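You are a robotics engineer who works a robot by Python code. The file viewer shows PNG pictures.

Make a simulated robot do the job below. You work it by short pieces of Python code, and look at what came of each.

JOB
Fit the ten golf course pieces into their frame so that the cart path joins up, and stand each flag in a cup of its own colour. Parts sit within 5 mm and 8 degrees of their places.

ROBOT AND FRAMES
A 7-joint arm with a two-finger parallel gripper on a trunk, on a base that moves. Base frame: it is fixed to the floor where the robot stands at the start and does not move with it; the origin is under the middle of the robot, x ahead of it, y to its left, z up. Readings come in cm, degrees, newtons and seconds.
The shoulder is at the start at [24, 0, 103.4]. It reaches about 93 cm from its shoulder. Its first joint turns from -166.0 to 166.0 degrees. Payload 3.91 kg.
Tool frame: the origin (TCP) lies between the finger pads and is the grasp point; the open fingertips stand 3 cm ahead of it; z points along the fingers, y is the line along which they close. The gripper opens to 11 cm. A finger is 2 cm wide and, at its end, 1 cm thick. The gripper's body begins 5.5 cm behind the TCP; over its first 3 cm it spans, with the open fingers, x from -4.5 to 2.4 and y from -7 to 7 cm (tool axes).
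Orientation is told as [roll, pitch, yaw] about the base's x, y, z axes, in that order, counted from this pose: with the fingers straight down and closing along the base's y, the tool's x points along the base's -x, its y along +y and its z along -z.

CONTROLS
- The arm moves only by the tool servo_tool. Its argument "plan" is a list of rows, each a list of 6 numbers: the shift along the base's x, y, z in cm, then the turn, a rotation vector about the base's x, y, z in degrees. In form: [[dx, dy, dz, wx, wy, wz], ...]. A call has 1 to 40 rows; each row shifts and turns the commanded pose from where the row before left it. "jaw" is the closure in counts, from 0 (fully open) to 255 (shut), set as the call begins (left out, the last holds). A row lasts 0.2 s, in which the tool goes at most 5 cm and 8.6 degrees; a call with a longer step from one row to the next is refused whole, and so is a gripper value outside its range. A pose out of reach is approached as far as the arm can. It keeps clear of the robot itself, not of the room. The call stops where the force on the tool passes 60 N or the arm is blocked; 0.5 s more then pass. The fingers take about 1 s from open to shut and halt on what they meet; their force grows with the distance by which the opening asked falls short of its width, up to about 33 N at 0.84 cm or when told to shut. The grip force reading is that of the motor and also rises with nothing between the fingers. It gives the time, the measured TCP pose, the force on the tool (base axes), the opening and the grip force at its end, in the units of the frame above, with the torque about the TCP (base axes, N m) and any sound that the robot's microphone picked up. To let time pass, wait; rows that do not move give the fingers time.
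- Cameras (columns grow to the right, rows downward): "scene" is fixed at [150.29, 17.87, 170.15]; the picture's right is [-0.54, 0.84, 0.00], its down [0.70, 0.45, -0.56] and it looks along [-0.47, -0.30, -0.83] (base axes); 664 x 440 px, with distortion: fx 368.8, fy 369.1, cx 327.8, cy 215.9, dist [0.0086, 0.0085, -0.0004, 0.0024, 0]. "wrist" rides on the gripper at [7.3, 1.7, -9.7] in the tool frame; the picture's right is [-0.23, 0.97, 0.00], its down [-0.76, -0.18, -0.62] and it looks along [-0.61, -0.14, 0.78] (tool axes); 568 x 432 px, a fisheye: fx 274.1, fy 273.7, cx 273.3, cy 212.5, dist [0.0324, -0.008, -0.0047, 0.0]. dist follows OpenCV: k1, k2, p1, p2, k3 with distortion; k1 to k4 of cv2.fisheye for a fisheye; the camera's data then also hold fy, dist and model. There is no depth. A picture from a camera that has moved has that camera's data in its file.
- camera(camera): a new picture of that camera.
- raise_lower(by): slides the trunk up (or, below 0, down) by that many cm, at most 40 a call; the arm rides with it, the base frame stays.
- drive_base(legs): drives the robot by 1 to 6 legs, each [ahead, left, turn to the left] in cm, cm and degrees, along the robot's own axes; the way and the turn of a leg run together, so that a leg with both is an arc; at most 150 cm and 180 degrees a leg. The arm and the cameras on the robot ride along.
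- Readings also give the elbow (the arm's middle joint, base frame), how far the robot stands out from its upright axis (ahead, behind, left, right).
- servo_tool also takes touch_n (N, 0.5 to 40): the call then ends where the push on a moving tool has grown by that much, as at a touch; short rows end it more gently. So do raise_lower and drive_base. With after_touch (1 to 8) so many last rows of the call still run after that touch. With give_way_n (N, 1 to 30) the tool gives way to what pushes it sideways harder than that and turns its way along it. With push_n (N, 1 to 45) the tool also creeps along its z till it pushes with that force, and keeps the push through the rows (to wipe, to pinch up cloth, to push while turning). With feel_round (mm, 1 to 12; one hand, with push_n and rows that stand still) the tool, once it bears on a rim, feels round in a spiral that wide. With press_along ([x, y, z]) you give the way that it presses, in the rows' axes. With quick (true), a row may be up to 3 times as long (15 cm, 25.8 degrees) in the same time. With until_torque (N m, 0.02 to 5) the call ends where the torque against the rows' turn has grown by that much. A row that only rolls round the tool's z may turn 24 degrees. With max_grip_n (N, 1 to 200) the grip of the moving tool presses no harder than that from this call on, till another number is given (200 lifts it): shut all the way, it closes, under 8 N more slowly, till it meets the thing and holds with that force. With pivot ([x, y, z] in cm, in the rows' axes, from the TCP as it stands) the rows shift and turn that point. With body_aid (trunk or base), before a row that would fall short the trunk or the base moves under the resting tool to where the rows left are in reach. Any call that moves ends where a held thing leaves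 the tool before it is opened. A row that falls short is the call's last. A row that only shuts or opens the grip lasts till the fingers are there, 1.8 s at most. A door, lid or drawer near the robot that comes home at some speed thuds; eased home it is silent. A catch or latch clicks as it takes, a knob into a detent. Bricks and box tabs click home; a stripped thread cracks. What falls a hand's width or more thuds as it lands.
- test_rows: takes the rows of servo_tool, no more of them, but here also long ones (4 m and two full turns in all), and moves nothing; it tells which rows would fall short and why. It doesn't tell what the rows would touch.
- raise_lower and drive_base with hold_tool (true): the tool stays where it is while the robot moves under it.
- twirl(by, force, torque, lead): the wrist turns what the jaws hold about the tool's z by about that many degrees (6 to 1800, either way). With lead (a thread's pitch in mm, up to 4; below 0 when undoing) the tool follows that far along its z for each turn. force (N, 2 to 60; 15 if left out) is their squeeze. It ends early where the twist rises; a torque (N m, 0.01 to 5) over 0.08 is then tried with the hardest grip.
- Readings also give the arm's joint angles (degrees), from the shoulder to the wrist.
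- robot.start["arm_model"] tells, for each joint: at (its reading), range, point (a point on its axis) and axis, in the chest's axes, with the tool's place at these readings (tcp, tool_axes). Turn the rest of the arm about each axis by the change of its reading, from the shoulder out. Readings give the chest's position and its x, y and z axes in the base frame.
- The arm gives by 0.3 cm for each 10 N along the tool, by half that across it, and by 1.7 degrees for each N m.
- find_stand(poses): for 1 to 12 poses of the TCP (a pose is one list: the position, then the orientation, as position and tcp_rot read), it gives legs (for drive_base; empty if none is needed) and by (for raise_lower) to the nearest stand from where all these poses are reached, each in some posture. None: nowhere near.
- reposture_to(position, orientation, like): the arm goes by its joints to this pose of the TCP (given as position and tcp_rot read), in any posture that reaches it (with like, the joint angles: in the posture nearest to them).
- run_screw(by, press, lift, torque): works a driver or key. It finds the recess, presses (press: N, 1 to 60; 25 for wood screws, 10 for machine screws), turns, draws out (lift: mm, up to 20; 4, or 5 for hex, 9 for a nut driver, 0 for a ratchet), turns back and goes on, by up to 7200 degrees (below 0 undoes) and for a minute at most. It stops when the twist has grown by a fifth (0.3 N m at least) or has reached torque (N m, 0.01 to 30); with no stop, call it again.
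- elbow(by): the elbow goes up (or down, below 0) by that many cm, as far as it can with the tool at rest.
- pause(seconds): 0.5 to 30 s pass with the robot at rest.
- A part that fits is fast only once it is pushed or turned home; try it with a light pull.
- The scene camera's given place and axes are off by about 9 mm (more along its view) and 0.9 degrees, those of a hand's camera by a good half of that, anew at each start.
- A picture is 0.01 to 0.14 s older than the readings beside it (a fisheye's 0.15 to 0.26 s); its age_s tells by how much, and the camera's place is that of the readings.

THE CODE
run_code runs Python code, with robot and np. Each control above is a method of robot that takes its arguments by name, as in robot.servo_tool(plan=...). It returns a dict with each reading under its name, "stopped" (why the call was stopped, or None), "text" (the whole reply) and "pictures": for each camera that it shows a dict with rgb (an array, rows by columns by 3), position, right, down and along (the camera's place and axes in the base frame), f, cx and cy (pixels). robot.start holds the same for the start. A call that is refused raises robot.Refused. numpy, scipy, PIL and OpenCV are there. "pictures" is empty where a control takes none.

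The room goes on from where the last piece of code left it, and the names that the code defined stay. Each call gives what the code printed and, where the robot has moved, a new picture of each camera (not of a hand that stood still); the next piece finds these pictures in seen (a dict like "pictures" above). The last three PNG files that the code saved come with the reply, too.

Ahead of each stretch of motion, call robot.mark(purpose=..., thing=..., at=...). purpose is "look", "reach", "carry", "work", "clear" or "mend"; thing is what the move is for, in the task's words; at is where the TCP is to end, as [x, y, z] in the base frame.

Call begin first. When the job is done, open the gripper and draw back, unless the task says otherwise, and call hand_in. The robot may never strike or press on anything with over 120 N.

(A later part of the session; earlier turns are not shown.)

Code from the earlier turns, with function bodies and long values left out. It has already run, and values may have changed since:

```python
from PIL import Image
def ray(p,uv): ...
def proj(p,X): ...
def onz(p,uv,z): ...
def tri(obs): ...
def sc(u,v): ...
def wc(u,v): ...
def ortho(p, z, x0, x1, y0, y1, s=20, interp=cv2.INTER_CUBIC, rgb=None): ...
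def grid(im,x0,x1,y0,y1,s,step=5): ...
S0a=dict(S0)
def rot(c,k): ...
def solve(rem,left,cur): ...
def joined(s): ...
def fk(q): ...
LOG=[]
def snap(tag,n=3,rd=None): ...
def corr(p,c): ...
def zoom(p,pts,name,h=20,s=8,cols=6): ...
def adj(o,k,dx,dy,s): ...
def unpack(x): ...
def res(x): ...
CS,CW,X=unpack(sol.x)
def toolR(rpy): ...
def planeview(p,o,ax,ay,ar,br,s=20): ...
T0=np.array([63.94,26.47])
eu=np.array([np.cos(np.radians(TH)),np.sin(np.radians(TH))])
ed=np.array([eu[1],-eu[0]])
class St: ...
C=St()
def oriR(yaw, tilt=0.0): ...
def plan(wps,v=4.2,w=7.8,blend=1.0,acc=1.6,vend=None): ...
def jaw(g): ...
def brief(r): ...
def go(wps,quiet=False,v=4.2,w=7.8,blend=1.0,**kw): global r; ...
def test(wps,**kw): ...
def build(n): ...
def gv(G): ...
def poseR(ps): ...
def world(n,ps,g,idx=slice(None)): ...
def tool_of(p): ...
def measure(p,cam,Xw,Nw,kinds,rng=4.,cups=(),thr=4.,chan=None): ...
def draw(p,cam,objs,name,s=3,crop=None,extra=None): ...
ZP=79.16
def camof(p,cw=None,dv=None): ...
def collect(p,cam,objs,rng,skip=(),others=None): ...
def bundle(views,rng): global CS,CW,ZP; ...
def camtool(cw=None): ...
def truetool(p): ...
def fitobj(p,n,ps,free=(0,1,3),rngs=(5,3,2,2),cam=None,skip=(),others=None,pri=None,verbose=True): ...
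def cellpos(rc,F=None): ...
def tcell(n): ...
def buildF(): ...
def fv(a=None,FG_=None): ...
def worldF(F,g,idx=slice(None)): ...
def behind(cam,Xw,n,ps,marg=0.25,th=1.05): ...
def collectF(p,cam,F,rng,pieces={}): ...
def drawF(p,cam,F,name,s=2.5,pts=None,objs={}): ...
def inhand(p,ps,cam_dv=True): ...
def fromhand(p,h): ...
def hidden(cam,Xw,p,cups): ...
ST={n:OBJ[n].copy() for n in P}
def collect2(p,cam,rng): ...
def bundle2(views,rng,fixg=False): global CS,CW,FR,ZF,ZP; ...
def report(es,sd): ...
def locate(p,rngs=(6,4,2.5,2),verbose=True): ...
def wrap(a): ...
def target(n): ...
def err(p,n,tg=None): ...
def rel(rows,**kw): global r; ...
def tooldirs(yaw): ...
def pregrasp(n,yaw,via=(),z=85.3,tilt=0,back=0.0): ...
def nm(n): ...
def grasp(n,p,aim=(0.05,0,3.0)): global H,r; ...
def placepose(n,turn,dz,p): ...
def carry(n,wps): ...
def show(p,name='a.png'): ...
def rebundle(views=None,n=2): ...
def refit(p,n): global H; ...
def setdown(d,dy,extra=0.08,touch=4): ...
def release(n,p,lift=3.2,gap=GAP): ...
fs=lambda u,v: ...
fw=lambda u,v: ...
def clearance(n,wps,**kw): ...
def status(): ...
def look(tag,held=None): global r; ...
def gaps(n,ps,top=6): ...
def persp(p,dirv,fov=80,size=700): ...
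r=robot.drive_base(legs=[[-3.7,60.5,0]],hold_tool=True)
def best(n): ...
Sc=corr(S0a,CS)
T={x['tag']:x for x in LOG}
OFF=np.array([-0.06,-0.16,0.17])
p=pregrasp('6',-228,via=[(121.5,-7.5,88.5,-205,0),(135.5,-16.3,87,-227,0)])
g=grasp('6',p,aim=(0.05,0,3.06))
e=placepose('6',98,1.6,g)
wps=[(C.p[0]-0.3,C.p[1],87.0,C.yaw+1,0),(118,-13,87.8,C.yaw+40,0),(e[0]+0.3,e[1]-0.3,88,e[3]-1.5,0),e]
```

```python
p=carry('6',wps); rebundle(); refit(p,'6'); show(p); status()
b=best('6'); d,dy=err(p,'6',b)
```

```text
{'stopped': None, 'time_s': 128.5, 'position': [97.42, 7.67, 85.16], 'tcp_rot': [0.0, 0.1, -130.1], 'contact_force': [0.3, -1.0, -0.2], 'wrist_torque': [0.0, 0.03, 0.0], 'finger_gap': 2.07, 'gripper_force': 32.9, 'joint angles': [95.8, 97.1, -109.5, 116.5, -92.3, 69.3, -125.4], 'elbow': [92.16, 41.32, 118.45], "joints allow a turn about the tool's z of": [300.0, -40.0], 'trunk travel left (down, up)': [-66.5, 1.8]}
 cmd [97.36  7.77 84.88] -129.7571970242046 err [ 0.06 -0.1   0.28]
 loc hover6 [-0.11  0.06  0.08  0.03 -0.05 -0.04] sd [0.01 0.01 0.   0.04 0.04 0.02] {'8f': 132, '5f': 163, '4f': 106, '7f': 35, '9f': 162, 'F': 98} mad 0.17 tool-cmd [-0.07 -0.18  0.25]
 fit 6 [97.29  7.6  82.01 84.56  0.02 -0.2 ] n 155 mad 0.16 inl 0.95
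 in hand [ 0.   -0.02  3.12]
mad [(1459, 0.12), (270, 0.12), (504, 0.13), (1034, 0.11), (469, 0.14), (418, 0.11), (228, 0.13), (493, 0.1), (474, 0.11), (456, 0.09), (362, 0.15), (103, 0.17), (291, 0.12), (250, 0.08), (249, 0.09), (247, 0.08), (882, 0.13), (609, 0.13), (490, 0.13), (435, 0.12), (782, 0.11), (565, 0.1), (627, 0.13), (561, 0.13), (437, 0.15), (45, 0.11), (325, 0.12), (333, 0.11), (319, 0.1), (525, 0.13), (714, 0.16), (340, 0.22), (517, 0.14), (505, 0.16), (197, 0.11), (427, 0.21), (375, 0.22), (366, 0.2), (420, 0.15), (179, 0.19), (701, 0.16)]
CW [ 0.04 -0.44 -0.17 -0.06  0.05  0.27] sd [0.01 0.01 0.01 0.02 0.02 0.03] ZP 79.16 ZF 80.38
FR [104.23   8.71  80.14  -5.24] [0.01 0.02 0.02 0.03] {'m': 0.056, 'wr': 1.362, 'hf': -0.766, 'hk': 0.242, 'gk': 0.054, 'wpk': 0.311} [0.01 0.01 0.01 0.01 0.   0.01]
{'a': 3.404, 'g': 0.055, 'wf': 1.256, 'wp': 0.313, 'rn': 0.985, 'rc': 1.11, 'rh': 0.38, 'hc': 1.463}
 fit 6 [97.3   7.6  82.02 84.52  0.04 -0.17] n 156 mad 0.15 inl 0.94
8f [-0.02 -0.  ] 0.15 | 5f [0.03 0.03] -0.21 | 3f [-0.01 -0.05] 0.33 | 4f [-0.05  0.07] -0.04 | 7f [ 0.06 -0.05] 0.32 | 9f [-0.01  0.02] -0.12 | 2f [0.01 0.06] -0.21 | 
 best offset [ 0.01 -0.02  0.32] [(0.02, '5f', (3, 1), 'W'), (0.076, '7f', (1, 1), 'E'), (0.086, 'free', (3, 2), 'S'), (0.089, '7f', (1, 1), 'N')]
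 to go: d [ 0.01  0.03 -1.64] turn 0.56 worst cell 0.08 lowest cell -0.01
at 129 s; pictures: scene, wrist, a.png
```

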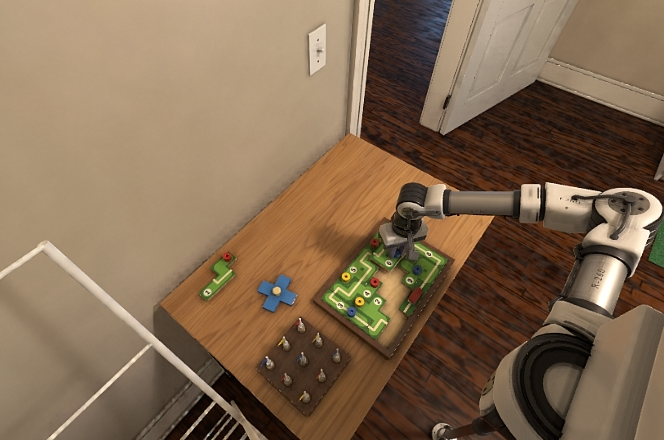

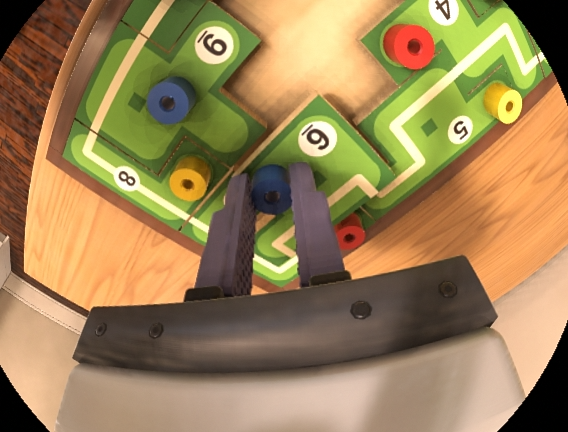

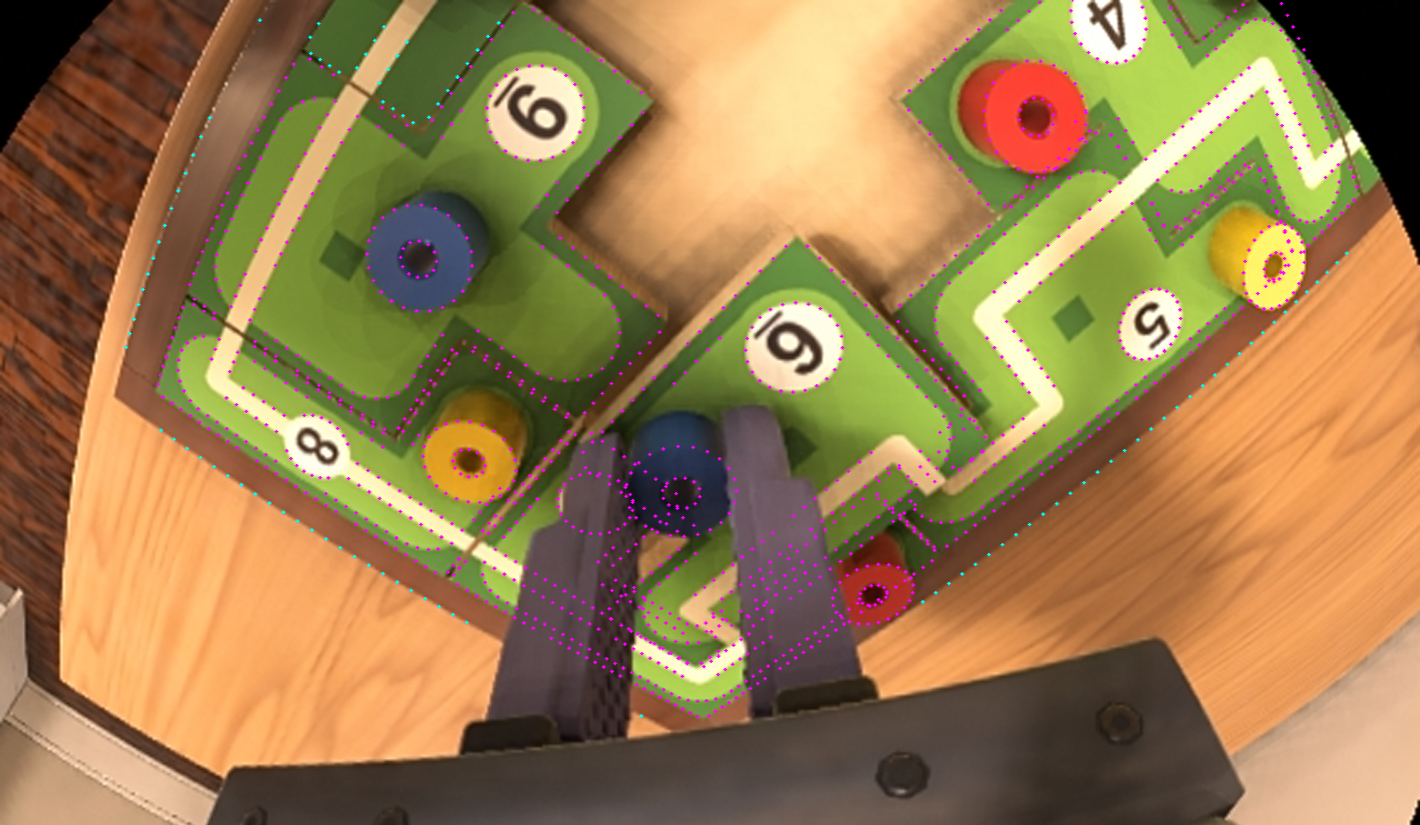

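```python
from scipy.optimize import minimize
def best(n):
    tg=target(n)
    def f(x):
        gs=gaps(n,tg+[x[0]/10,x[1]/10,0,x[2]],0); g=np.array([a[0]+(0.02 if a[1]=='free' else 0) for a in gs]); return np.log(np.exp(-g/0.015).sum())
    s=minimize(f,np.zeros(3),method='Nelder-Mead',options=dict(initial_simplex=np.vstack([np.zeros(3),np.eye(3)*0.4]),xatol=0.02,fatol=0.005))
    b=tg+[s.x[0]/10,s.x[1]/10,0,s.x[2]]; print(' best offset',(b-tg).round(2),gaps(n,b,5)); return b
b=best('6'); d,dy=err(p,'6',b)
setdown(d,dy-0.1,extra=0.04)
p=look('in6','6'); d,dy=err(p,'6',b); print(gaps('6',p['held']['6']))
```

```text
best offset [0.01 0.01 0.   0.54] [(0.048, 'free', (3, 2), 'E'), (0.052, '5f', (3, 1), 'W'), (0.059, '7f', (1, 1), 'E'), (0.077, 'free', (3, 2), 'S'), (0.081, '5f', (3, 1), 'S')]
 to go: d [ 0.02  0.05 -1.64] turn 0.79 worst cell 0.12 lowest cell -0.01
{'stopped': None, 'time_s': 130.3, 'position': [97.36, 7.65, 83.34], 'tcp_rot': [0.2, -0.1, -129.4], 'contact_force': [0.8, 0.4, 0.8], 'wrist_torque': [-0.02, -0.01, -0.01], 'finger_gap': 2.07, 'gripper_force': 32.8, 'joint angles': [95.3, 95.8, -111.3, 115.8, -94.0, 68.2, -125.9], 'elbow': [92.15, 40.8, 117.63], "joints allow a turn about the tool's z of": [300.0, -40.0], 'trunk travel left (down, up)': [-66.5, 1.8]}
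 cmd [97.37  7.82 83.2 ] -129.07 err [-0.01 -0.17  0.14]
 loc in6 [-0.09  0.09 -0.05 -0.04 -0.07  0.09] sd [0.   0.   0.   0.04 0.04 0.02] {'8f': 131, '5f': 179, '4f': 90, '7f': 33, '9f': 162, 'F': 90} mad 0.16 tool-cmd [-0.12 -0.2   0.26]
 fit 6 [97.25  7.64 80.38 85.17  0.22 -0.68] n 155 mad 0.13 inl 0.88
 in hand [ 0.01 -0.03  3.09]
 to go: d [0.06 0.   0.01] turn 0.13 worst cell 0.07 lowest cell -0.05
[(0.027, '7f', (2, 2), 'N'), (0.033, '7f', (1, 1), 'N'), (0.038, '5f', (3, 1), 'W'), (0.063, '7f', (1, 1), 'E'), (0.068, 'free', (3, 2), 'E'), (0.109, '9f', (2, 2), 'E')]
at 131 s; pictures: scene, wrist
```

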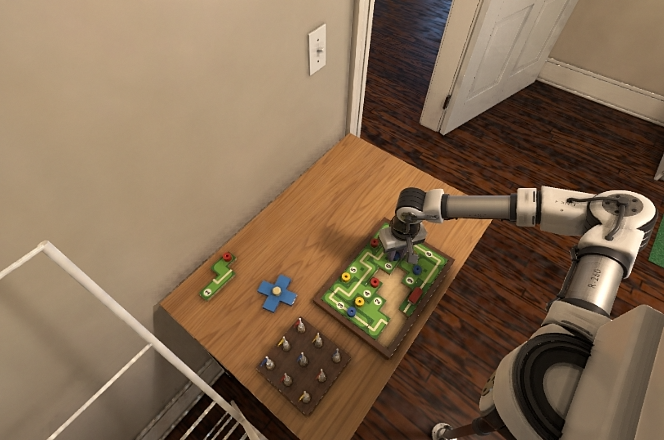

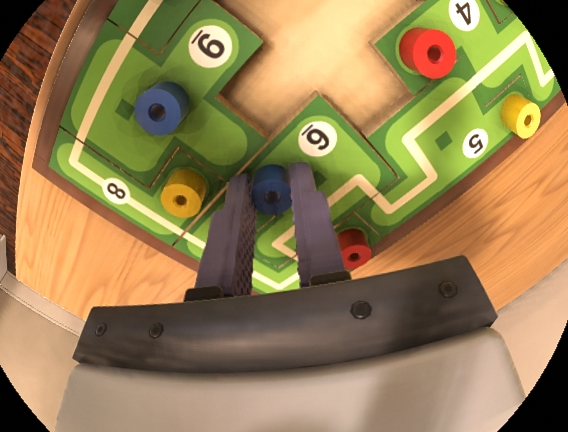

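```python
release('6',p,gap=3.6)
print(ST['1'].round(2),((ST['1'][:2]-T0)@np.c_[eu,ed]).round(2))
def pregrasp(n,yaw,via=(),up=3.2,tilt=0,aim=(0.1,0,3.05),**kw):
    c=ST[n]; robot.mark(purpose='reach',thing=nm(n),at=[float(c[0]),float(c[1]),82.1])
    Rt=oriR(yaw,tilt); tcp=np.array([c[0],c[1],ZP])-Rt@np.array(aim)-OFF
    e=tcp-Rt[:,2]*up
    wps=list(via)+[(e[0],e[1],e[2],yaw,tilt)]
    test(wps); go(wps,**kw); return look('pre'+n)
print(oriR(-95.5,7).round(2))
tg=target('1'); tc=tg[:3]-oriR(-94,7)@np.array([-0.15,0,3.2])
test([(100,5,87.5,-125,0),(122.5,-29,86,-95.5,7),(122.5,-30.8,82.2,-95.5,7)],v=4.9)
test([(100,5,87.5,-125,0),(tc[0],tc[1],88.3,-94,7),(tc[0],tc[1],tc[2],-94,7)])
```

```text
{'stopped': None, 'time_s': 132.3, 'position': [97.28, 7.65, 86.64], 'tcp_rot': [0.2, -0.2, -129.3], 'contact_force': [0.1, 0.0, 0.2], 'wrist_torque': [-0.03, -0.04, 0.0], 'finger_gap': 3.55, 'gripper_force': 0.1, 'joint angles': [96.3, 98.5, -108.0, 117.1, -90.4, 70.0, -126.5], 'elbow': [92.55, 41.04, 119.21], "joints allow a turn about the tool's z of": [300.0, -40.0], 'trunk travel left (down, up)': [-66.5, 1.8]}
 cmd [97.37  7.82 86.4 ] -129.07 err [-0.09 -0.17  0.24]
[122.45 -31.39  79.16  -5.95] [63.78 51.98]
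[[ 0.1   1.   -0.01]
 [ 0.99 -0.1  -0.12]
 [-0.12  0.   -0.99]]
12 every row is in reach
8 every row is in reach
at 132 s; pictures: scene, wrist
```

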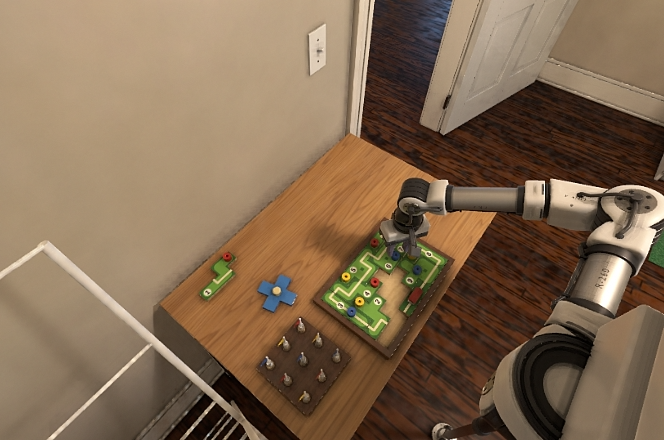

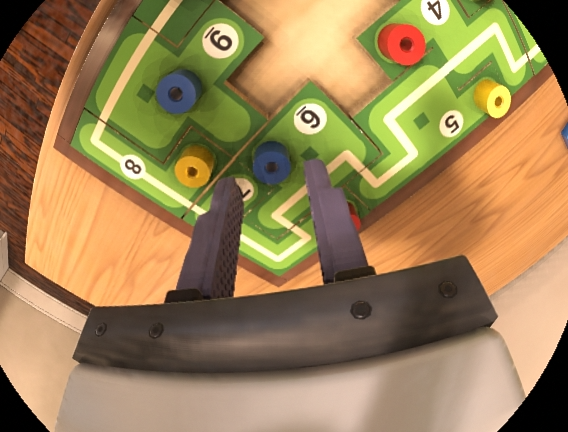

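```python
p=pregrasp('1',-95.7,via=[(C.p[0]+2,C.p[1]-3,87.6,C.yaw+3,0.7),(119.5,-25.5,87.3,-96,7)],tilt=7,aim=(-0.15,0,3.2),jaw=jaw(3.8))
show(p)
```

```text
13 every row is in reach
{'stopped': None, 'time_s': 135.2, 'position': [122.61, -30.47, 85.48], 'tcp_rot': [0.4, -6.9, -96.1], 'contact_force': [0.4, -0.2, -0.3], 'wrist_torque': [0.02, 0.04, 0.05], 'finger_gap': 3.78, 'gripper_force': 0.0, 'joint angles': [28.1, 87.5, -102.0, 58.3, -89.1, 72.4, -148.6], 'elbow': [111.27, 5.71, 112.77], "joints allow a turn about the tool's z of": [320.0, -20.0], 'trunk travel left (down, up)': [-66.5, 1.8]}
 cmd [122.6  -30.3   85.32] -95.7 err [ 0.01 -0.17  0.16]
 loc pre1 [ 0.01 -0.1  -0.11  0.    0.03  0.07] sd [0.01 0.01 0.02 0.1  0.09 0.07] {'1': 225} mad 0.14 tool-cmd [-0.12 -0.22  0.21]
at 136 s; pictures: scene, wrist, a.png
```

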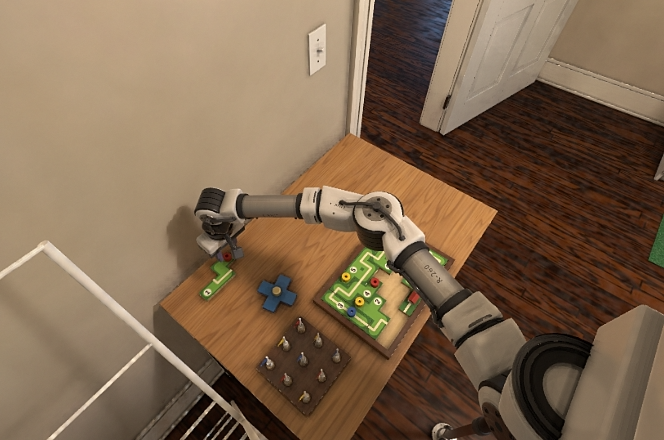

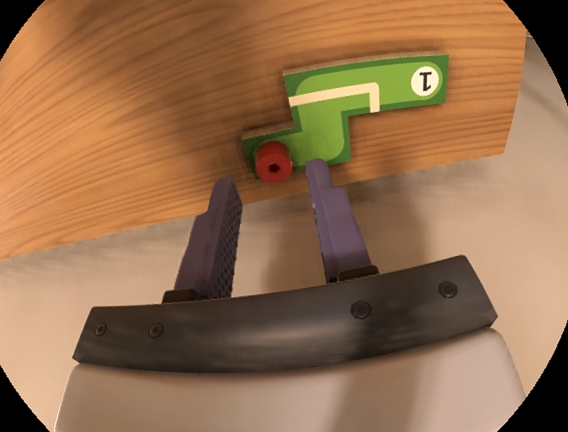

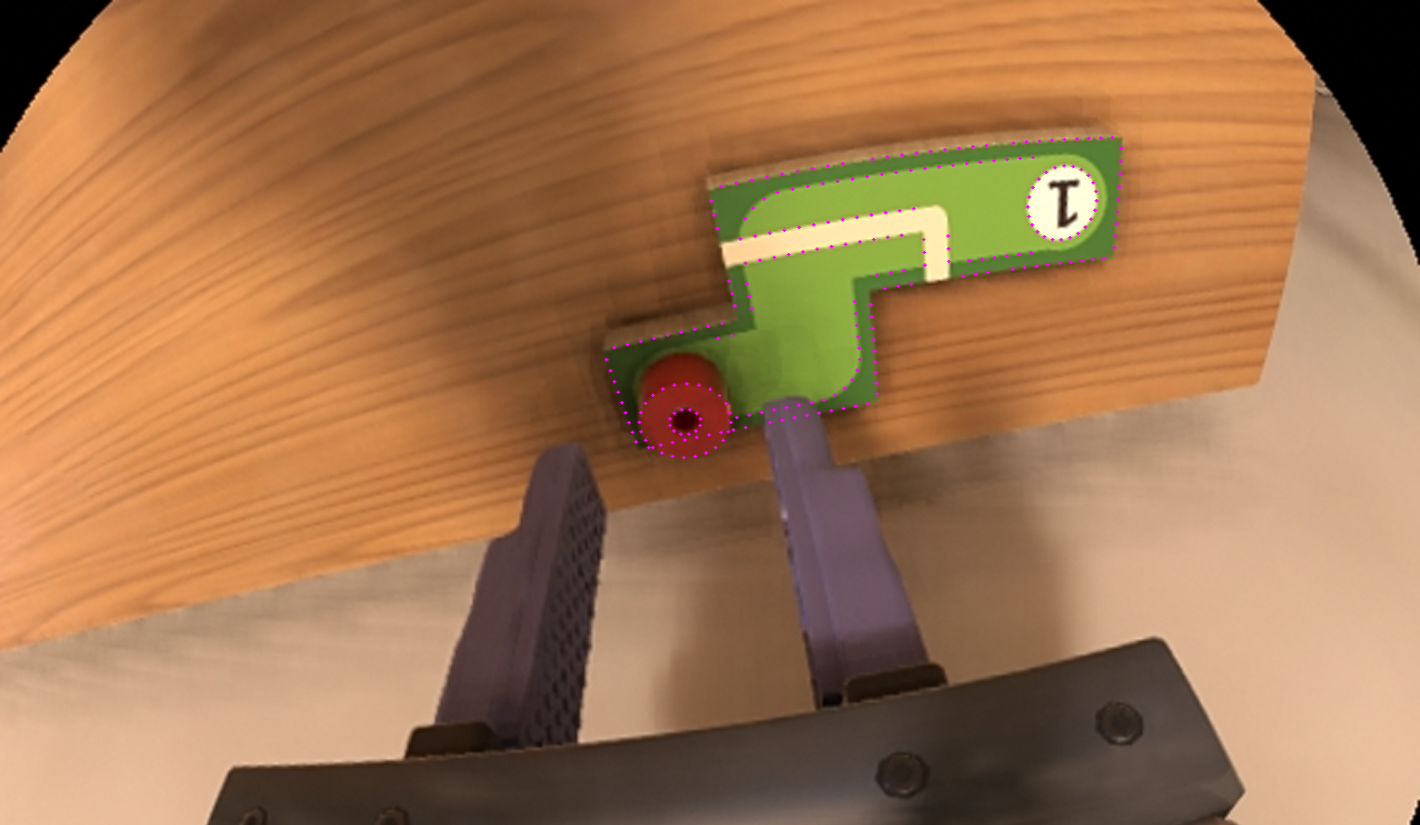

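```python
g=grasp('1',p,aim=(-0.15,0,3.2))
e=placepose('1',0,1.6,g); print(np.round(e,2))
wps=[(C.p[0]-0.2,C.p[1]+0.8,86.8,C.yaw,7),(110.5,-12,88,C.yaw,7),(e[0],e[1]-0.3,88.2,e[3],7),e]
test(wps); clearance('1',wps)
```

```text
fit 1 [122.45 -31.38  79.16  -5.98   0.     0.  ] n 225 mad 0.16 inl 0.96
 cup in tool [-0.07  0.01  6.43] move [ 0.   -0.32 -3.22]
 force [0.1, 0.4, 0.4]
 gap 2.08 32.9 [0.03, 0.11, 0.19]
nothing seen
 fit 1 [122.45 -31.26  79.18  -6.08  -0.01   0.02] n 200 mad 0.15 inl 0.96
 in hand [-0.17 -0.02  3.25]
[108.22  14.2   85.02 -94.86   7.  ]
15 every row is in reach
 clearance (np.float64(0.5), 'house', array([108.2,  14. ,  85.2]))
at 138 s; pictures: scene, wrist
```

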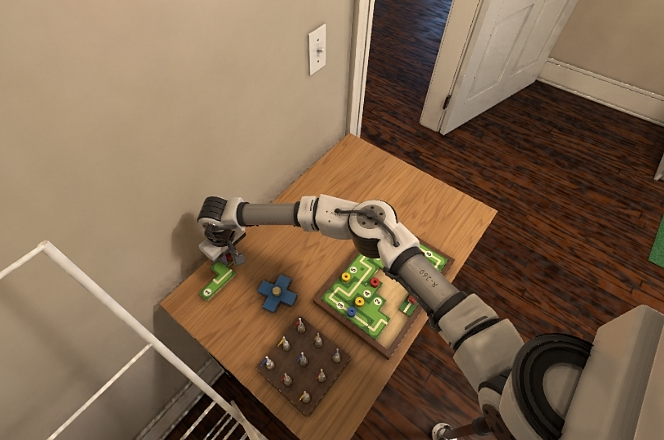

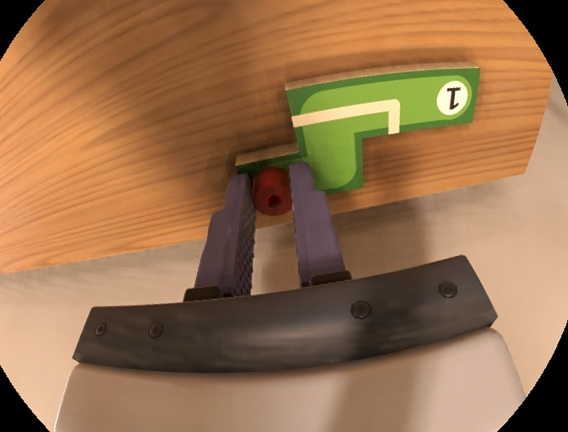

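```python
LOG[:]=[x for x in LOG if x['tag']!='grip1']
p=carry('1',wps); rebundle(); refit(p,'1'); show(p); status()
b=best('1'); d,dy=err(p,'1',b)
```

```text
{'stopped': None, 'time_s': 141.5, 'position': [108.17, 14.09, 85.15], 'tcp_rot': [0.4, -7.1, -95.0], 'contact_force': [-0.2, 0.6, -0.1], 'wrist_torque': [-0.05, 0.02, -0.01], 'finger_gap': 2.08, 'gripper_force': 33.5, 'joint angles': [104.2, 99.6, -113.4, 141.7, -107.1, 62.3, -140.6], 'elbow': [93.17, 46.52, 119.82], "joints allow a turn about the tool's z of": [280.0, -30.0], 'trunk travel left (down, up)': [-66.5, 1.8]}
 cmd [108.22  14.2   85.02] -94.86129442883389 err [-0.05 -0.11  0.13]
 loc hover1 [ 0.08  0.03  0.03  0.08 -0.08  0.03] sd [0.01 0.01 0.01 0.04 0.03 0.03] {'8f': 125, '5f': 34, '3f': 126, '4f': 41, '7f': 112, '9f': 155, '2f': 80, '6f': 44, 'F': 122} mad 0.14 tool-cmd [-0.09 -0.13  0.25]
 fit 1 [108.09  13.48  82.02  -4.88  -0.12  -0.26] n 197 mad 0.18 inl 0.95
 in hand [-0.19 -0.01  3.3 ]
mad [(1458, 0.12), (271, 0.12), (504, 0.13), (1034, 0.11), (470, 0.14), (417, 0.11), (228, 0.13), (493, 0.11), (474, 0.11), (457, 0.09), (362, 0.15), (103, 0.17), (291, 0.12), (250, 0.08), (249, 0.09), (247, 0.08), (881, 0.13), (608, 0.13), (490, 0.13), (433, 0.12), (781, 0.1), (565, 0.1), (627, 0.13), (562, 0.12), (437, 0.15), (45, 0.11), (325, 0.12), (333, 0.12), (319, 0.1), (525, 0.12), (714, 0.16), (340, 0.22), (517, 0.14), (504, 0.16), (196, 0.11), (426, 0.21), (374, 0.22), (367, 0.2), (420, 0.15), (179, 0.18), (701, 0.16), (684, 0.16), (225, 0.15), (849, 0.13)]
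CW [ 0.03 -0.44 -0.17 -0.06  0.06  0.27] sd [0.01 0.01 0.01 0.02 0.02 0.02] ZP 79.17 ZF 80.39
FR [104.23   8.71  80.15  -5.24] [0.01 0.01 0.02 0.03] {'m': 0.054, 'wr': 1.364, 'hf': -0.764, 'hk': 0.241, 'gk': 0.056, 'wpk': 0.309} [0.01 0.01 0.01 0.01 0.   0.  ]
{'a': 3.403, 'g': 0.055, 'wf': 1.256, 'wp': 0.313, 'rn': 0.984, 'rc': 1.109, 'rh': 0.381, 'hc': 1.464}
 fit 1 [108.08  13.47  82.03  -4.91  -0.13  -0.27] n 197 mad 0.18 inl 0.95
8f [-0.02 -0.  ] 0.15 | 5f [0.03 0.04] -0.22 | 3f [-0.01 -0.05] 0.34 | 4f [-0.05  0.07] -0.02 | 7f [ 0.06 -0.05] 0.32 | 9f [-0.01  0.02] -0.11 | 2f [0.02 0.01] 0.05 | 6f [-0.06  0.01] 0.56 | 
 best offset [ 0.   -0.    0.    0.03] [(0.098, '2f', (8, 5), 'W'), (0.099, '2f', (7, 5), 'W'), (0.101, '2f', (6, 4), 'W'), (0.103, 'free', (5, 4), 'W'), (0.103, 'wall', (8, 5), 'E')]
 to go: d [ 0.    0.01 -1.64] turn -0.31 worst cell 0.05 lowest cell 0.00
at 142 s; pictures: scene, wrist, a.png
```

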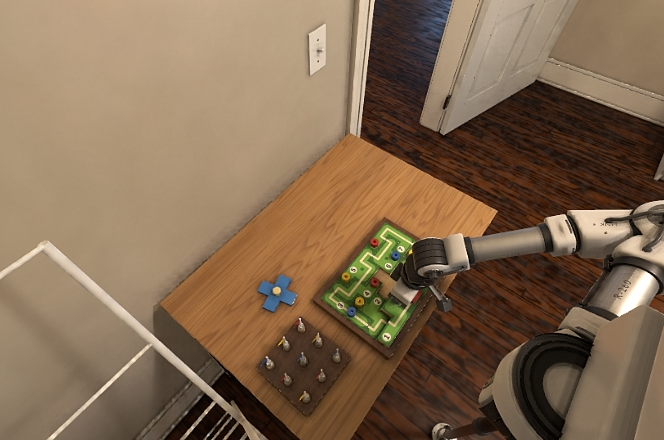

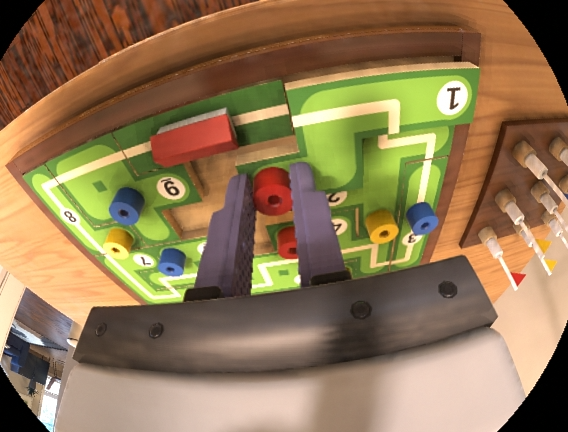

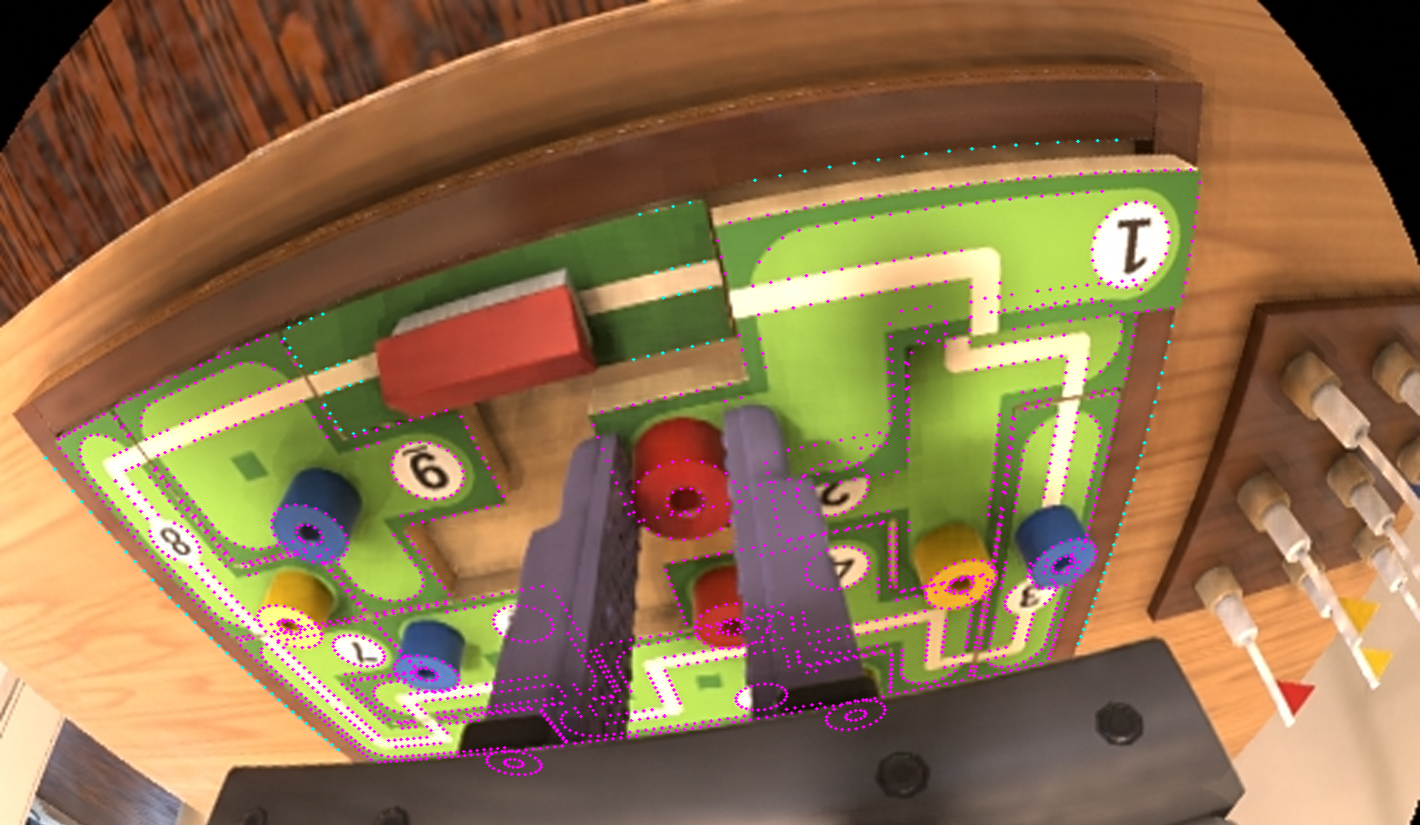

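```python
setdown(d+[0.03,0.01,0],dy*0.8,extra=0.04)
p=look('in1','1'); d,dy=err(p,'1',b); print(gaps('1',p['held']['1']))
```

```text
{'stopped': "stopped in row 5: the force on the tool changed by as much as was asked; the commanded pose now lies on the row's line, as far along as the tool got", 'time_s': 144.0, 'position': [108.18, 14.17, 83.67], 'tcp_rot': [0.4, -7.1, -95.0], 'contact_force': [0.8, 1.5, 0.5], 'wrist_torque': [-0.02, 0.02, 0.0], 'finger_gap': 2.08, 'gripper_force': 33.5, 'joint angles': [103.4, 98.1, -116.1, 140.7, -110.2, 61.7, -139.8], 'elbow': [93.27, 45.88, 118.48], "joints allow a turn about the tool's z of": [210.0, -40.0], 'trunk travel left (down, up)': [-66.6, 1.7], 'stopped in row 5': "the force on the tool changed by as much as was asked; the commanded pose now lies on the row's line, as far along as the tool got"}
 cmd [108.25  14.22  83.34] -95.11 err [-0.07 -0.05  0.33]
 loc in1 [ 0.04 -0.06 -0.01  0.03 -0.01  0.02] sd [0.01 0.01 0.01 0.04 0.03 0.03] {'8f': 125, '5f': 17, '3f': 91, '4f': 21, '7f': 78, '9f': 155, '2f': 125, '6f': 30, 'F': 111} mad 0.13 tool-cmd [-0.1  -0.17  0.26]
 fit 1 [108.1   13.48  80.36  -5.02   0.52   0.05] n 210 mad 0.19 inl 0.94
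 in hand [-0.17 -0.02  3.28]
 to go: d [-0.02 -0.01  0.02] turn -0.19 worst cell 0.04 lowest cell -0.00
[(0.057, 'wall', (8, 5), 'E'), (0.07, 'wall', (7, 5), 'E'), (0.083, 'wall', (6, 5), 'E'), (0.094, 'club', (5, 4), 'E'), (0.096, 'wall', (8, 5), 'S'), (0.1, '2f', (6, 4), 'S')]
at 144 s; pictures: scene, wrist
```

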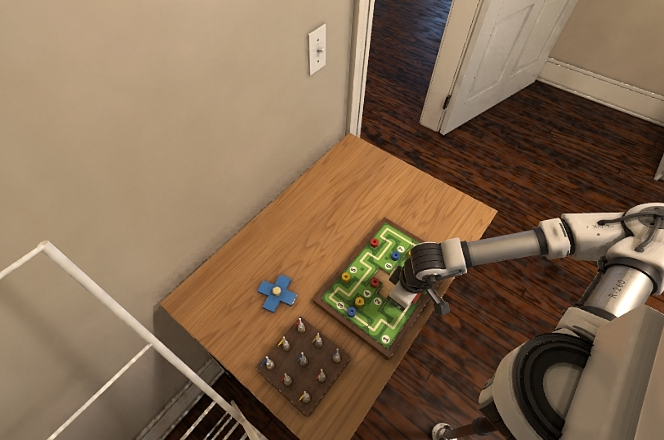

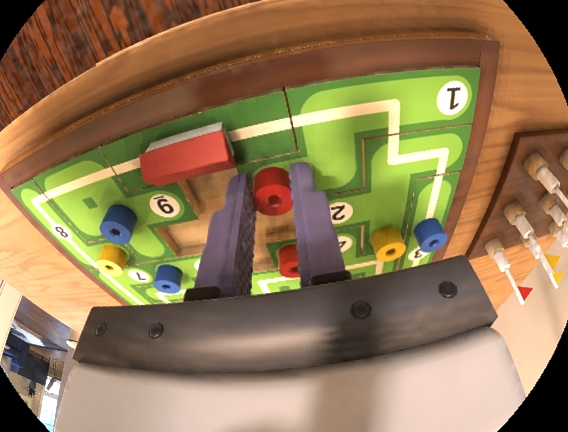

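```python
release('1',p,gap=3.6,lift=3.6)
p=pregrasp('P',-170,via=[(C.p[0]+1,C.p[1]-3,87.8,C.yaw-8,6),(120.5,-11,87.3,-168,0)],jaw=jaw(3.8))
show(p)
```

```text
{'stopped': None, 'time_s': 146.0, 'position': [108.12, 14.06, 87.04], 'tcp_rot': [0.3, -7.1, -95.3], 'contact_force': [-0.2, 0.7, 0.3], 'wrist_torque': [0.01, -0.03, -0.01], 'finger_gap': 3.58, 'gripper_force': 0.1, 'joint angles': [104.7, 102.0, -110.3, 142.6, -103.4, 62.4, -140.8], 'elbow': [93.66, 46.49, 121.37], "joints allow a turn about the tool's z of": [330.0, -30.0], 'trunk travel left (down, up)': [-66.6, 1.7]}
 cmd [108.25  14.22  86.98] -95.11 err [-0.13 -0.16  0.06]
12 every row is in reach
{'stopped': None, 'time_s': 148.8, 'position': [122.98, -13.69, 85.38], 'tcp_rot': [0.1, -0.1, -170.3], 'contact_force': [0.3, 0.0, -0.1], 'wrist_torque': [0.02, 0.0, -0.03], 'finger_gap': 3.79, 'gripper_force': 0.1, 'joint angles': [49.4, 88.1, -102.1, 98.7, -93.8, 78.3, -55.2], 'elbow': [100.75, 13.99, 113.35], "joints allow a turn about the tool's z of": [230.0, -110.0], 'trunk travel left (down, up)': [-66.6, 1.7]}
 cmd [122.98 -13.58  85.25] -170.0 err [-0.   -0.11  0.13]
 loc preP [-0.09  0.01 -0.    0.01 -0.02 -0.02] sd [0.01 0.01 0.02 0.05 0.07 0.03] {'P': 97, '5f': 15, '3f': 137, '4f': 125, '2f': 117, '1f': 20, 'F': 45} mad 0.19 tool-cmd [-0.2  -0.12  0.13]
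at 149 s; pictures: scene, wrist, a.png
```

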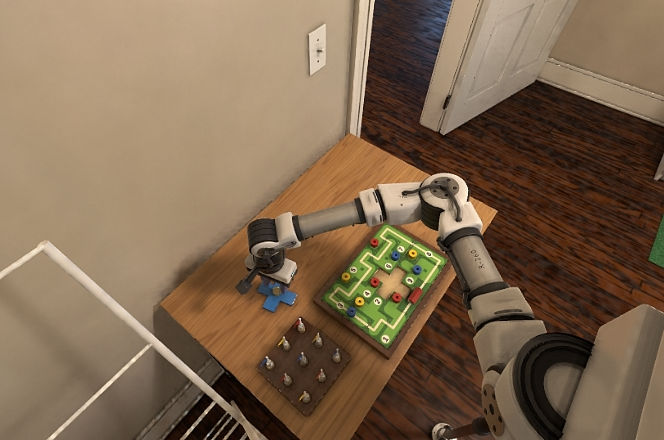

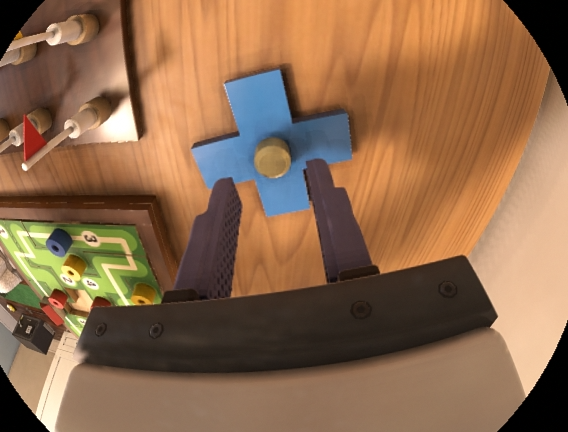

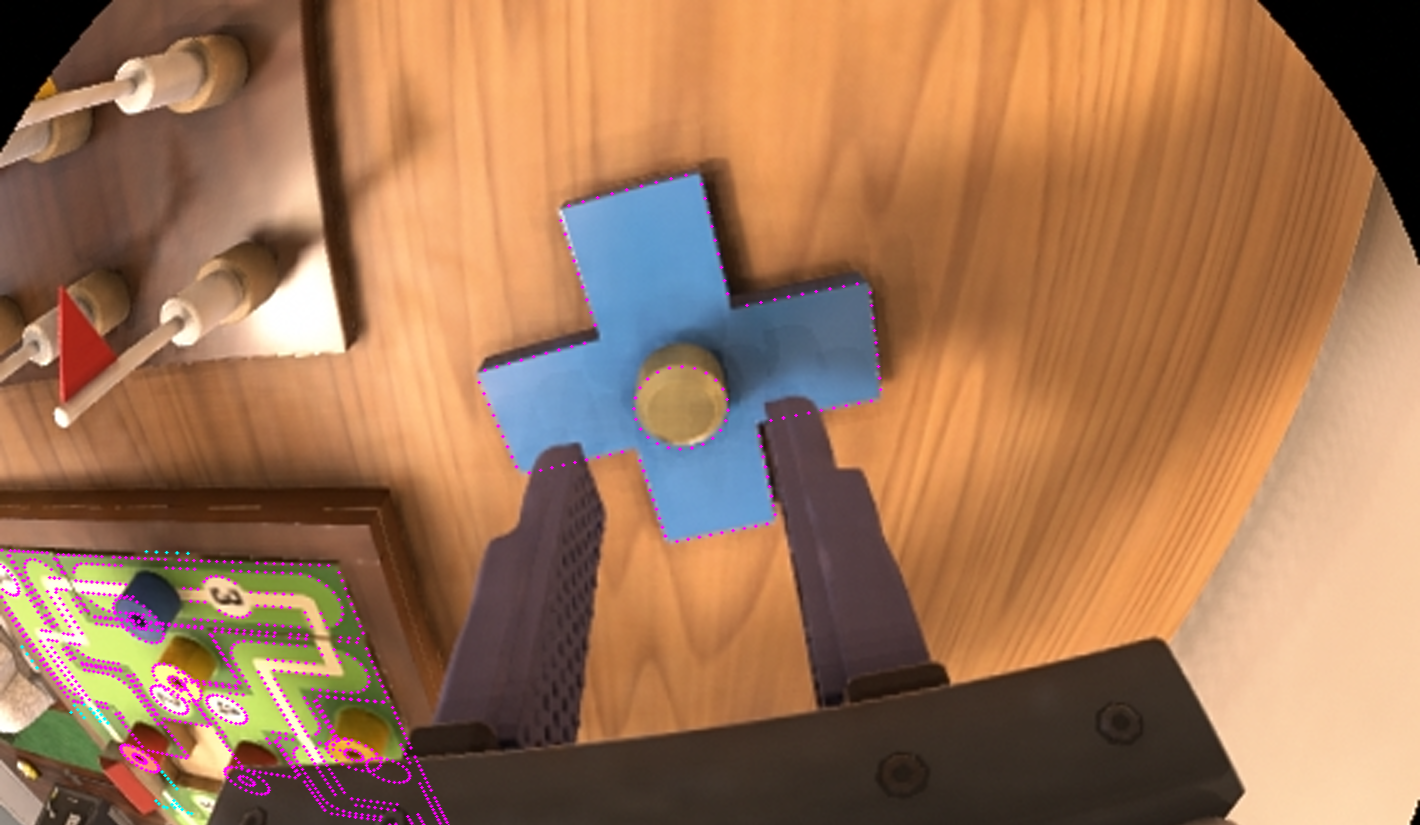

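```python
g=grasp('P',p,aim=(0.05,0,3.08))
e=placepose('P',-15,1.7,g); print(np.round(e,2))
wps=[(C.p[0]-0.3,C.p[1],87.0,C.yaw,0),(e[0]+0.2,e[1]-0.3,88.2,e[3],0),e]
test(wps); clearance('P',wps)
assert 1.7<r['finger_gap']<2.4
p=carry('P',wps); rebundle(); refit(p,'P'); show(p); status()
b=best('P'); d,dy=err(p,'P',b)
```

```text
fit P [123.03 -13.72  79.17   9.87   0.     0.  ] n 97 mad 0.14 inl 1.0
 cup in tool [0.25 0.03 6.21] move [ 0.2  -0.01 -3.13]
 force [-0.6, 0.3, 0.4]
 gap 2.07 33.1 [0.09, -0.01, 0.06]
 loc gripP [-0.05 -0.06 -0.01 -0.04  0.05  0.01] sd [0.04 0.04 0.04 0.06 0.07 0.08] {'3f': 135, '4f': 68, '2f': 94, '1f': 98, 'F': 48} mad 0.19 tool-cmd [-0.16 -0.1   0.18]
 fit P [123.02 -13.67  79.11   9.98   0.02  -0.08] n 77 mad 0.06 inl 1.0
 in hand [-0.   -0.02  3.18]
[ 104.44   10.54   85.1  -185.22    0.  ]
11 every row is in reach
 clearance (np.float64(0.43), '4f', array([104.5,  10.2,  86.4]))
{'stopped': None, 'time_s': 154.4, 'position': [104.48, 10.33, 85.19], 'tcp_rot': [0.1, 0.0, 174.7], 'contact_force': [0.2, 0.4, -0.2], 'wrist_torque': [0.0, -0.03, -0.03], 'finger_gap': 2.07, 'gripper_force': 32.8, 'joint angles': [98.2, 93.3, -109.3, 129.0, -99.9, 73.0, -58.4], 'elbow': [92.76, 42.78, 116.75], "joints allow a turn about the tool's z of": [240.0, -110.0], 'trunk travel left (down, up)': [-66.6, 1.7]}
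 cmd [104.44  10.54  85.1 ] -185.22103065226517 err [ 0.04 -0.21  0.09]
 loc hoverP [ 0.04  0.05 -0.08 -0.03 -0.02 -0.05] sd [0.01 0.01 0.01 0.05 0.04 0.02] {'5f': 176, '4f': 96, '7f': 62, '9f': 25, '2f': 46, '6f': 77, '1f': 116, 'F': 107} mad 0.22 tool-cmd [-0.14 -0.17  0.2 ]
 fit P [104.31  10.39  82.14  -5.09   0.06  -0.08] n 76 mad 0.1 inl 0.99
 in hand [ 0.01 -0.03  3.16]
mad [(1458, 0.12), (271, 0.12), (504, 0.13), (1033, 0.11), (470, 0.14), (416, 0.12), (227, 0.13), (494, 0.11), (474, 0.1), (457, 0.09), (362, 0.15), (103, 0.17), (291, 0.12), (251, 0.08), (250, 0.1), (248, 0.09), (881, 0.13), (608, 0.13), (489, 0.14), (433, 0.13), (781, 0.1), (564, 0.1), (627, 0.14), (563, 0.13), (437, 0.15), (45, 0.11), (325, 0.12), (333, 0.11), (319, 0.1), (525, 0.12), (714, 0.15), (338, 0.21), (517, 0.14), (503, 0.16), (197, 0.11), (426, 0.22), (374, 0.22), (367, 0.2), (420, 0.16), (179, 0.18), (701, 0.16), (684, 0.16), (225, 0.16), (849, 0.13), (750, 0.12), (557, 0.17), (443, 0.19), (705, 0.17)]
CW [ 0.03 -0.44 -0.17 -0.06  0.07  0.26] sd [0.01 0.01 0.01 0.02 0.02 0.02] ZP 79.16 ZF 80.39
FR [104.23   8.71  80.15  -5.22] [0.01 0.01 0.02 0.03] {'m': 0.055, 'wr': 1.365, 'hf': -0.764, 'hk': 0.24, 'gk': 0.059, 'wpk': 0.309} [0.01 0.01 0.01 0.01 0.   0.  ]
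{'a': 3.402, 'g': 0.055, 'wf': 1.256, 'wp': 0.313, 'rn': 0.984, 'rc': 1.109, 'rh': 0.383, 'hc': 1.465}
 fit P [104.3   10.39  82.14  -5.09   0.04  -0.07] n 76 mad 0.1 inl 0.99
8f [-0.02 -0.  ] 0.14 | 5f [0.03 0.03] -0.23 | 3f [-0.01 -0.05] 0.35 | 4f [-0.05  0.07] -0.0 | 7f [ 0.06 -0.05] 0.31 | 9f [-0.01  0.03] -0.11 | 2f [0.03 0.  ] 0.09 | 6f [-0.05  0.03] 0.61 | 1f [0.   0.02] -0.17 | 
 best offset [-0.03  0.04  0.   -0.07] [(0.066, 'club', (4, 4), 'E'), (0.071, '6f', (3, 3), 'W'), (0.075, '4f', (5, 3), 'W'), (0.075, '5f', (4, 2), 'W'), (0.079, '4f', (4, 2), 'S')]
 to go: d [ 0.06  0.05 -1.74] turn -0.20 worst cell 0.09 lowest cell -0.00
at 155 s; pictures: scene, wrist, a.png
```

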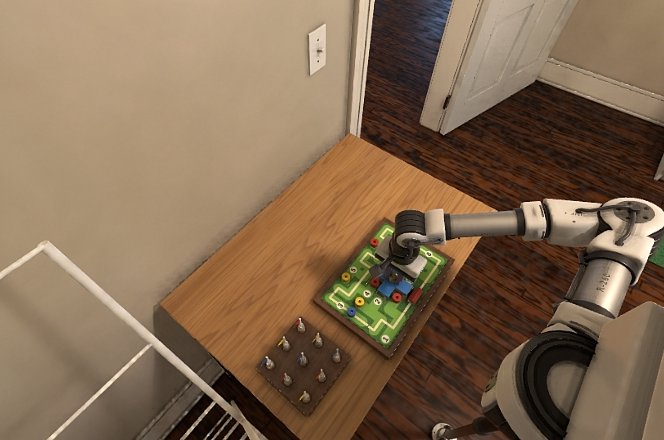

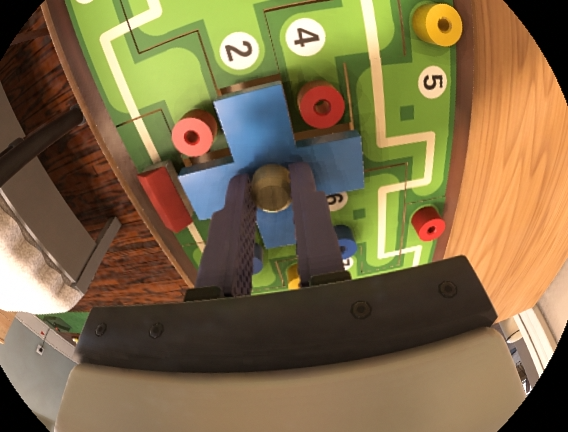

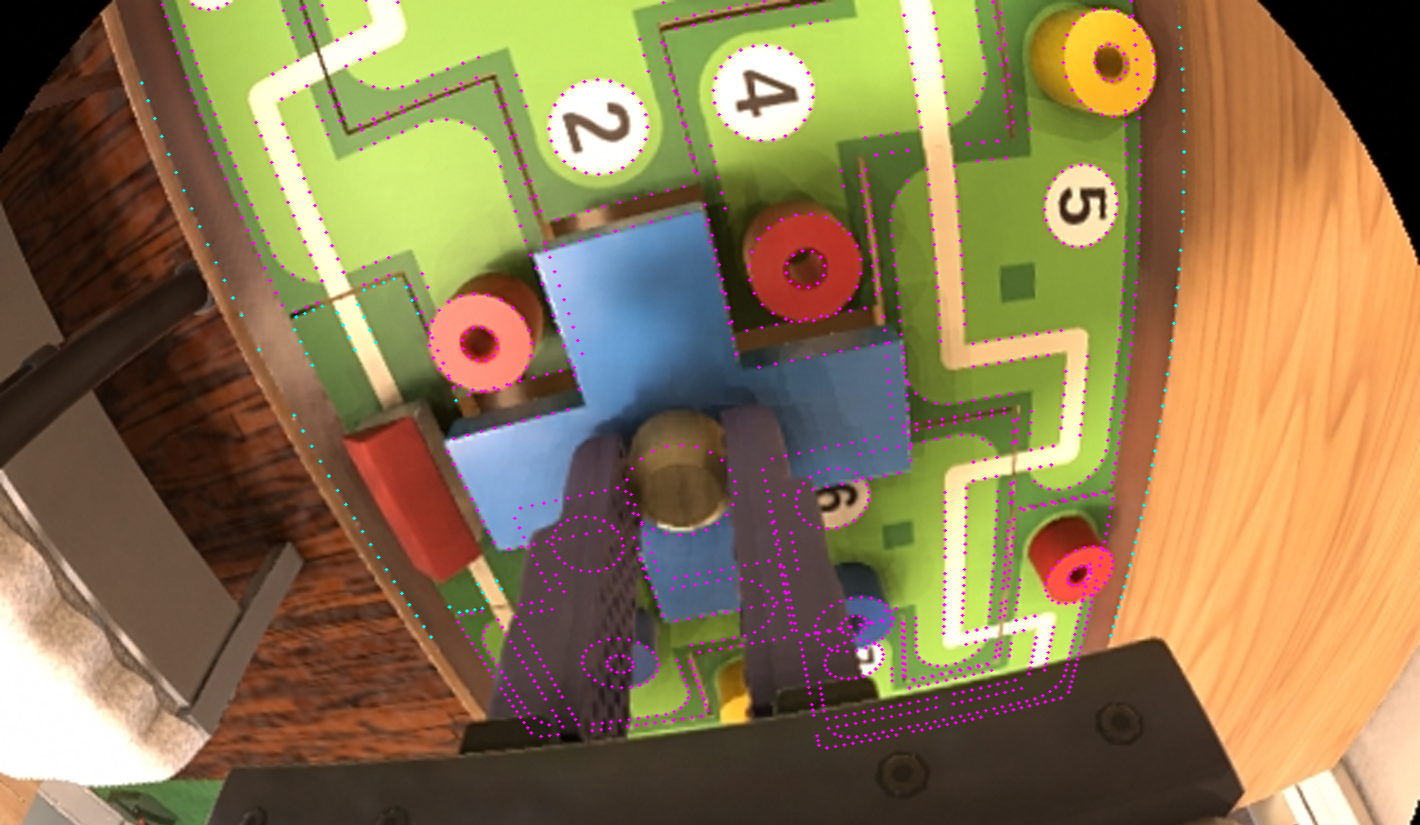

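```python
setdown(d+[0.02,0.0,0],dy*0.5,extra=0.04)
p=look('inP','P'); d,dy=err(p,'P',b); print(gaps('P',p['held']['P']))
```

```text
{'stopped': None, 'time_s': 156.1, 'position': [104.38, 10.39, 83.34], 'tcp_rot': [0.1, -0.1, 174.6], 'contact_force': [-0.6, 0.2, -0.2], 'wrist_torque': [-0.01, -0.02, 0.0], 'finger_gap': 2.07, 'gripper_force': 33.0, 'joint angles': [97.7, 92.0, -111.6, 128.1, -102.3, 71.8, -58.0], 'elbow': [92.23, 42.28, 115.84], "joints allow a turn about the tool's z of": [250.0, -110.0], 'trunk travel left (down, up)': [-67.4, 0.8]}
 cmd [104.52  10.59  83.31] -185.32 err [-0.14 -0.2   0.03]
 loc inP [ 0.01 -0.02 -0.05 -0.05 -0.01 -0.04] sd [0.   0.   0.01 0.04 0.04 0.02] {'5f': 184, '4f': 95, '7f': 36, '9f': 15, '2f': 46, '6f': 75, '1f': 116, 'F': 97} mad 0.18 tool-cmd [-0.18 -0.19  0.22]
 fit P [104.32  10.43  80.33  -5.13   0.01   0.2 ] n 77 mad 0.12 inl 0.94
 in hand [-0.02 -0.04  3.2 ]
 to go: d [0.04 0.02 0.07] turn -0.16 worst cell 0.05 lowest cell -0.01
[(0.043, '9f', (4, 4), 'N'), (0.045, '6f', (3, 3), 'W'), (0.049, '5f', (4, 2), 'W'), (0.054, '9f', (3, 3), 'N'), (0.062, '4f', (5, 3), 'W'), (0.082, '6f', (4, 2), 'N')]
at 157 s; pictures: scene, wrist
```

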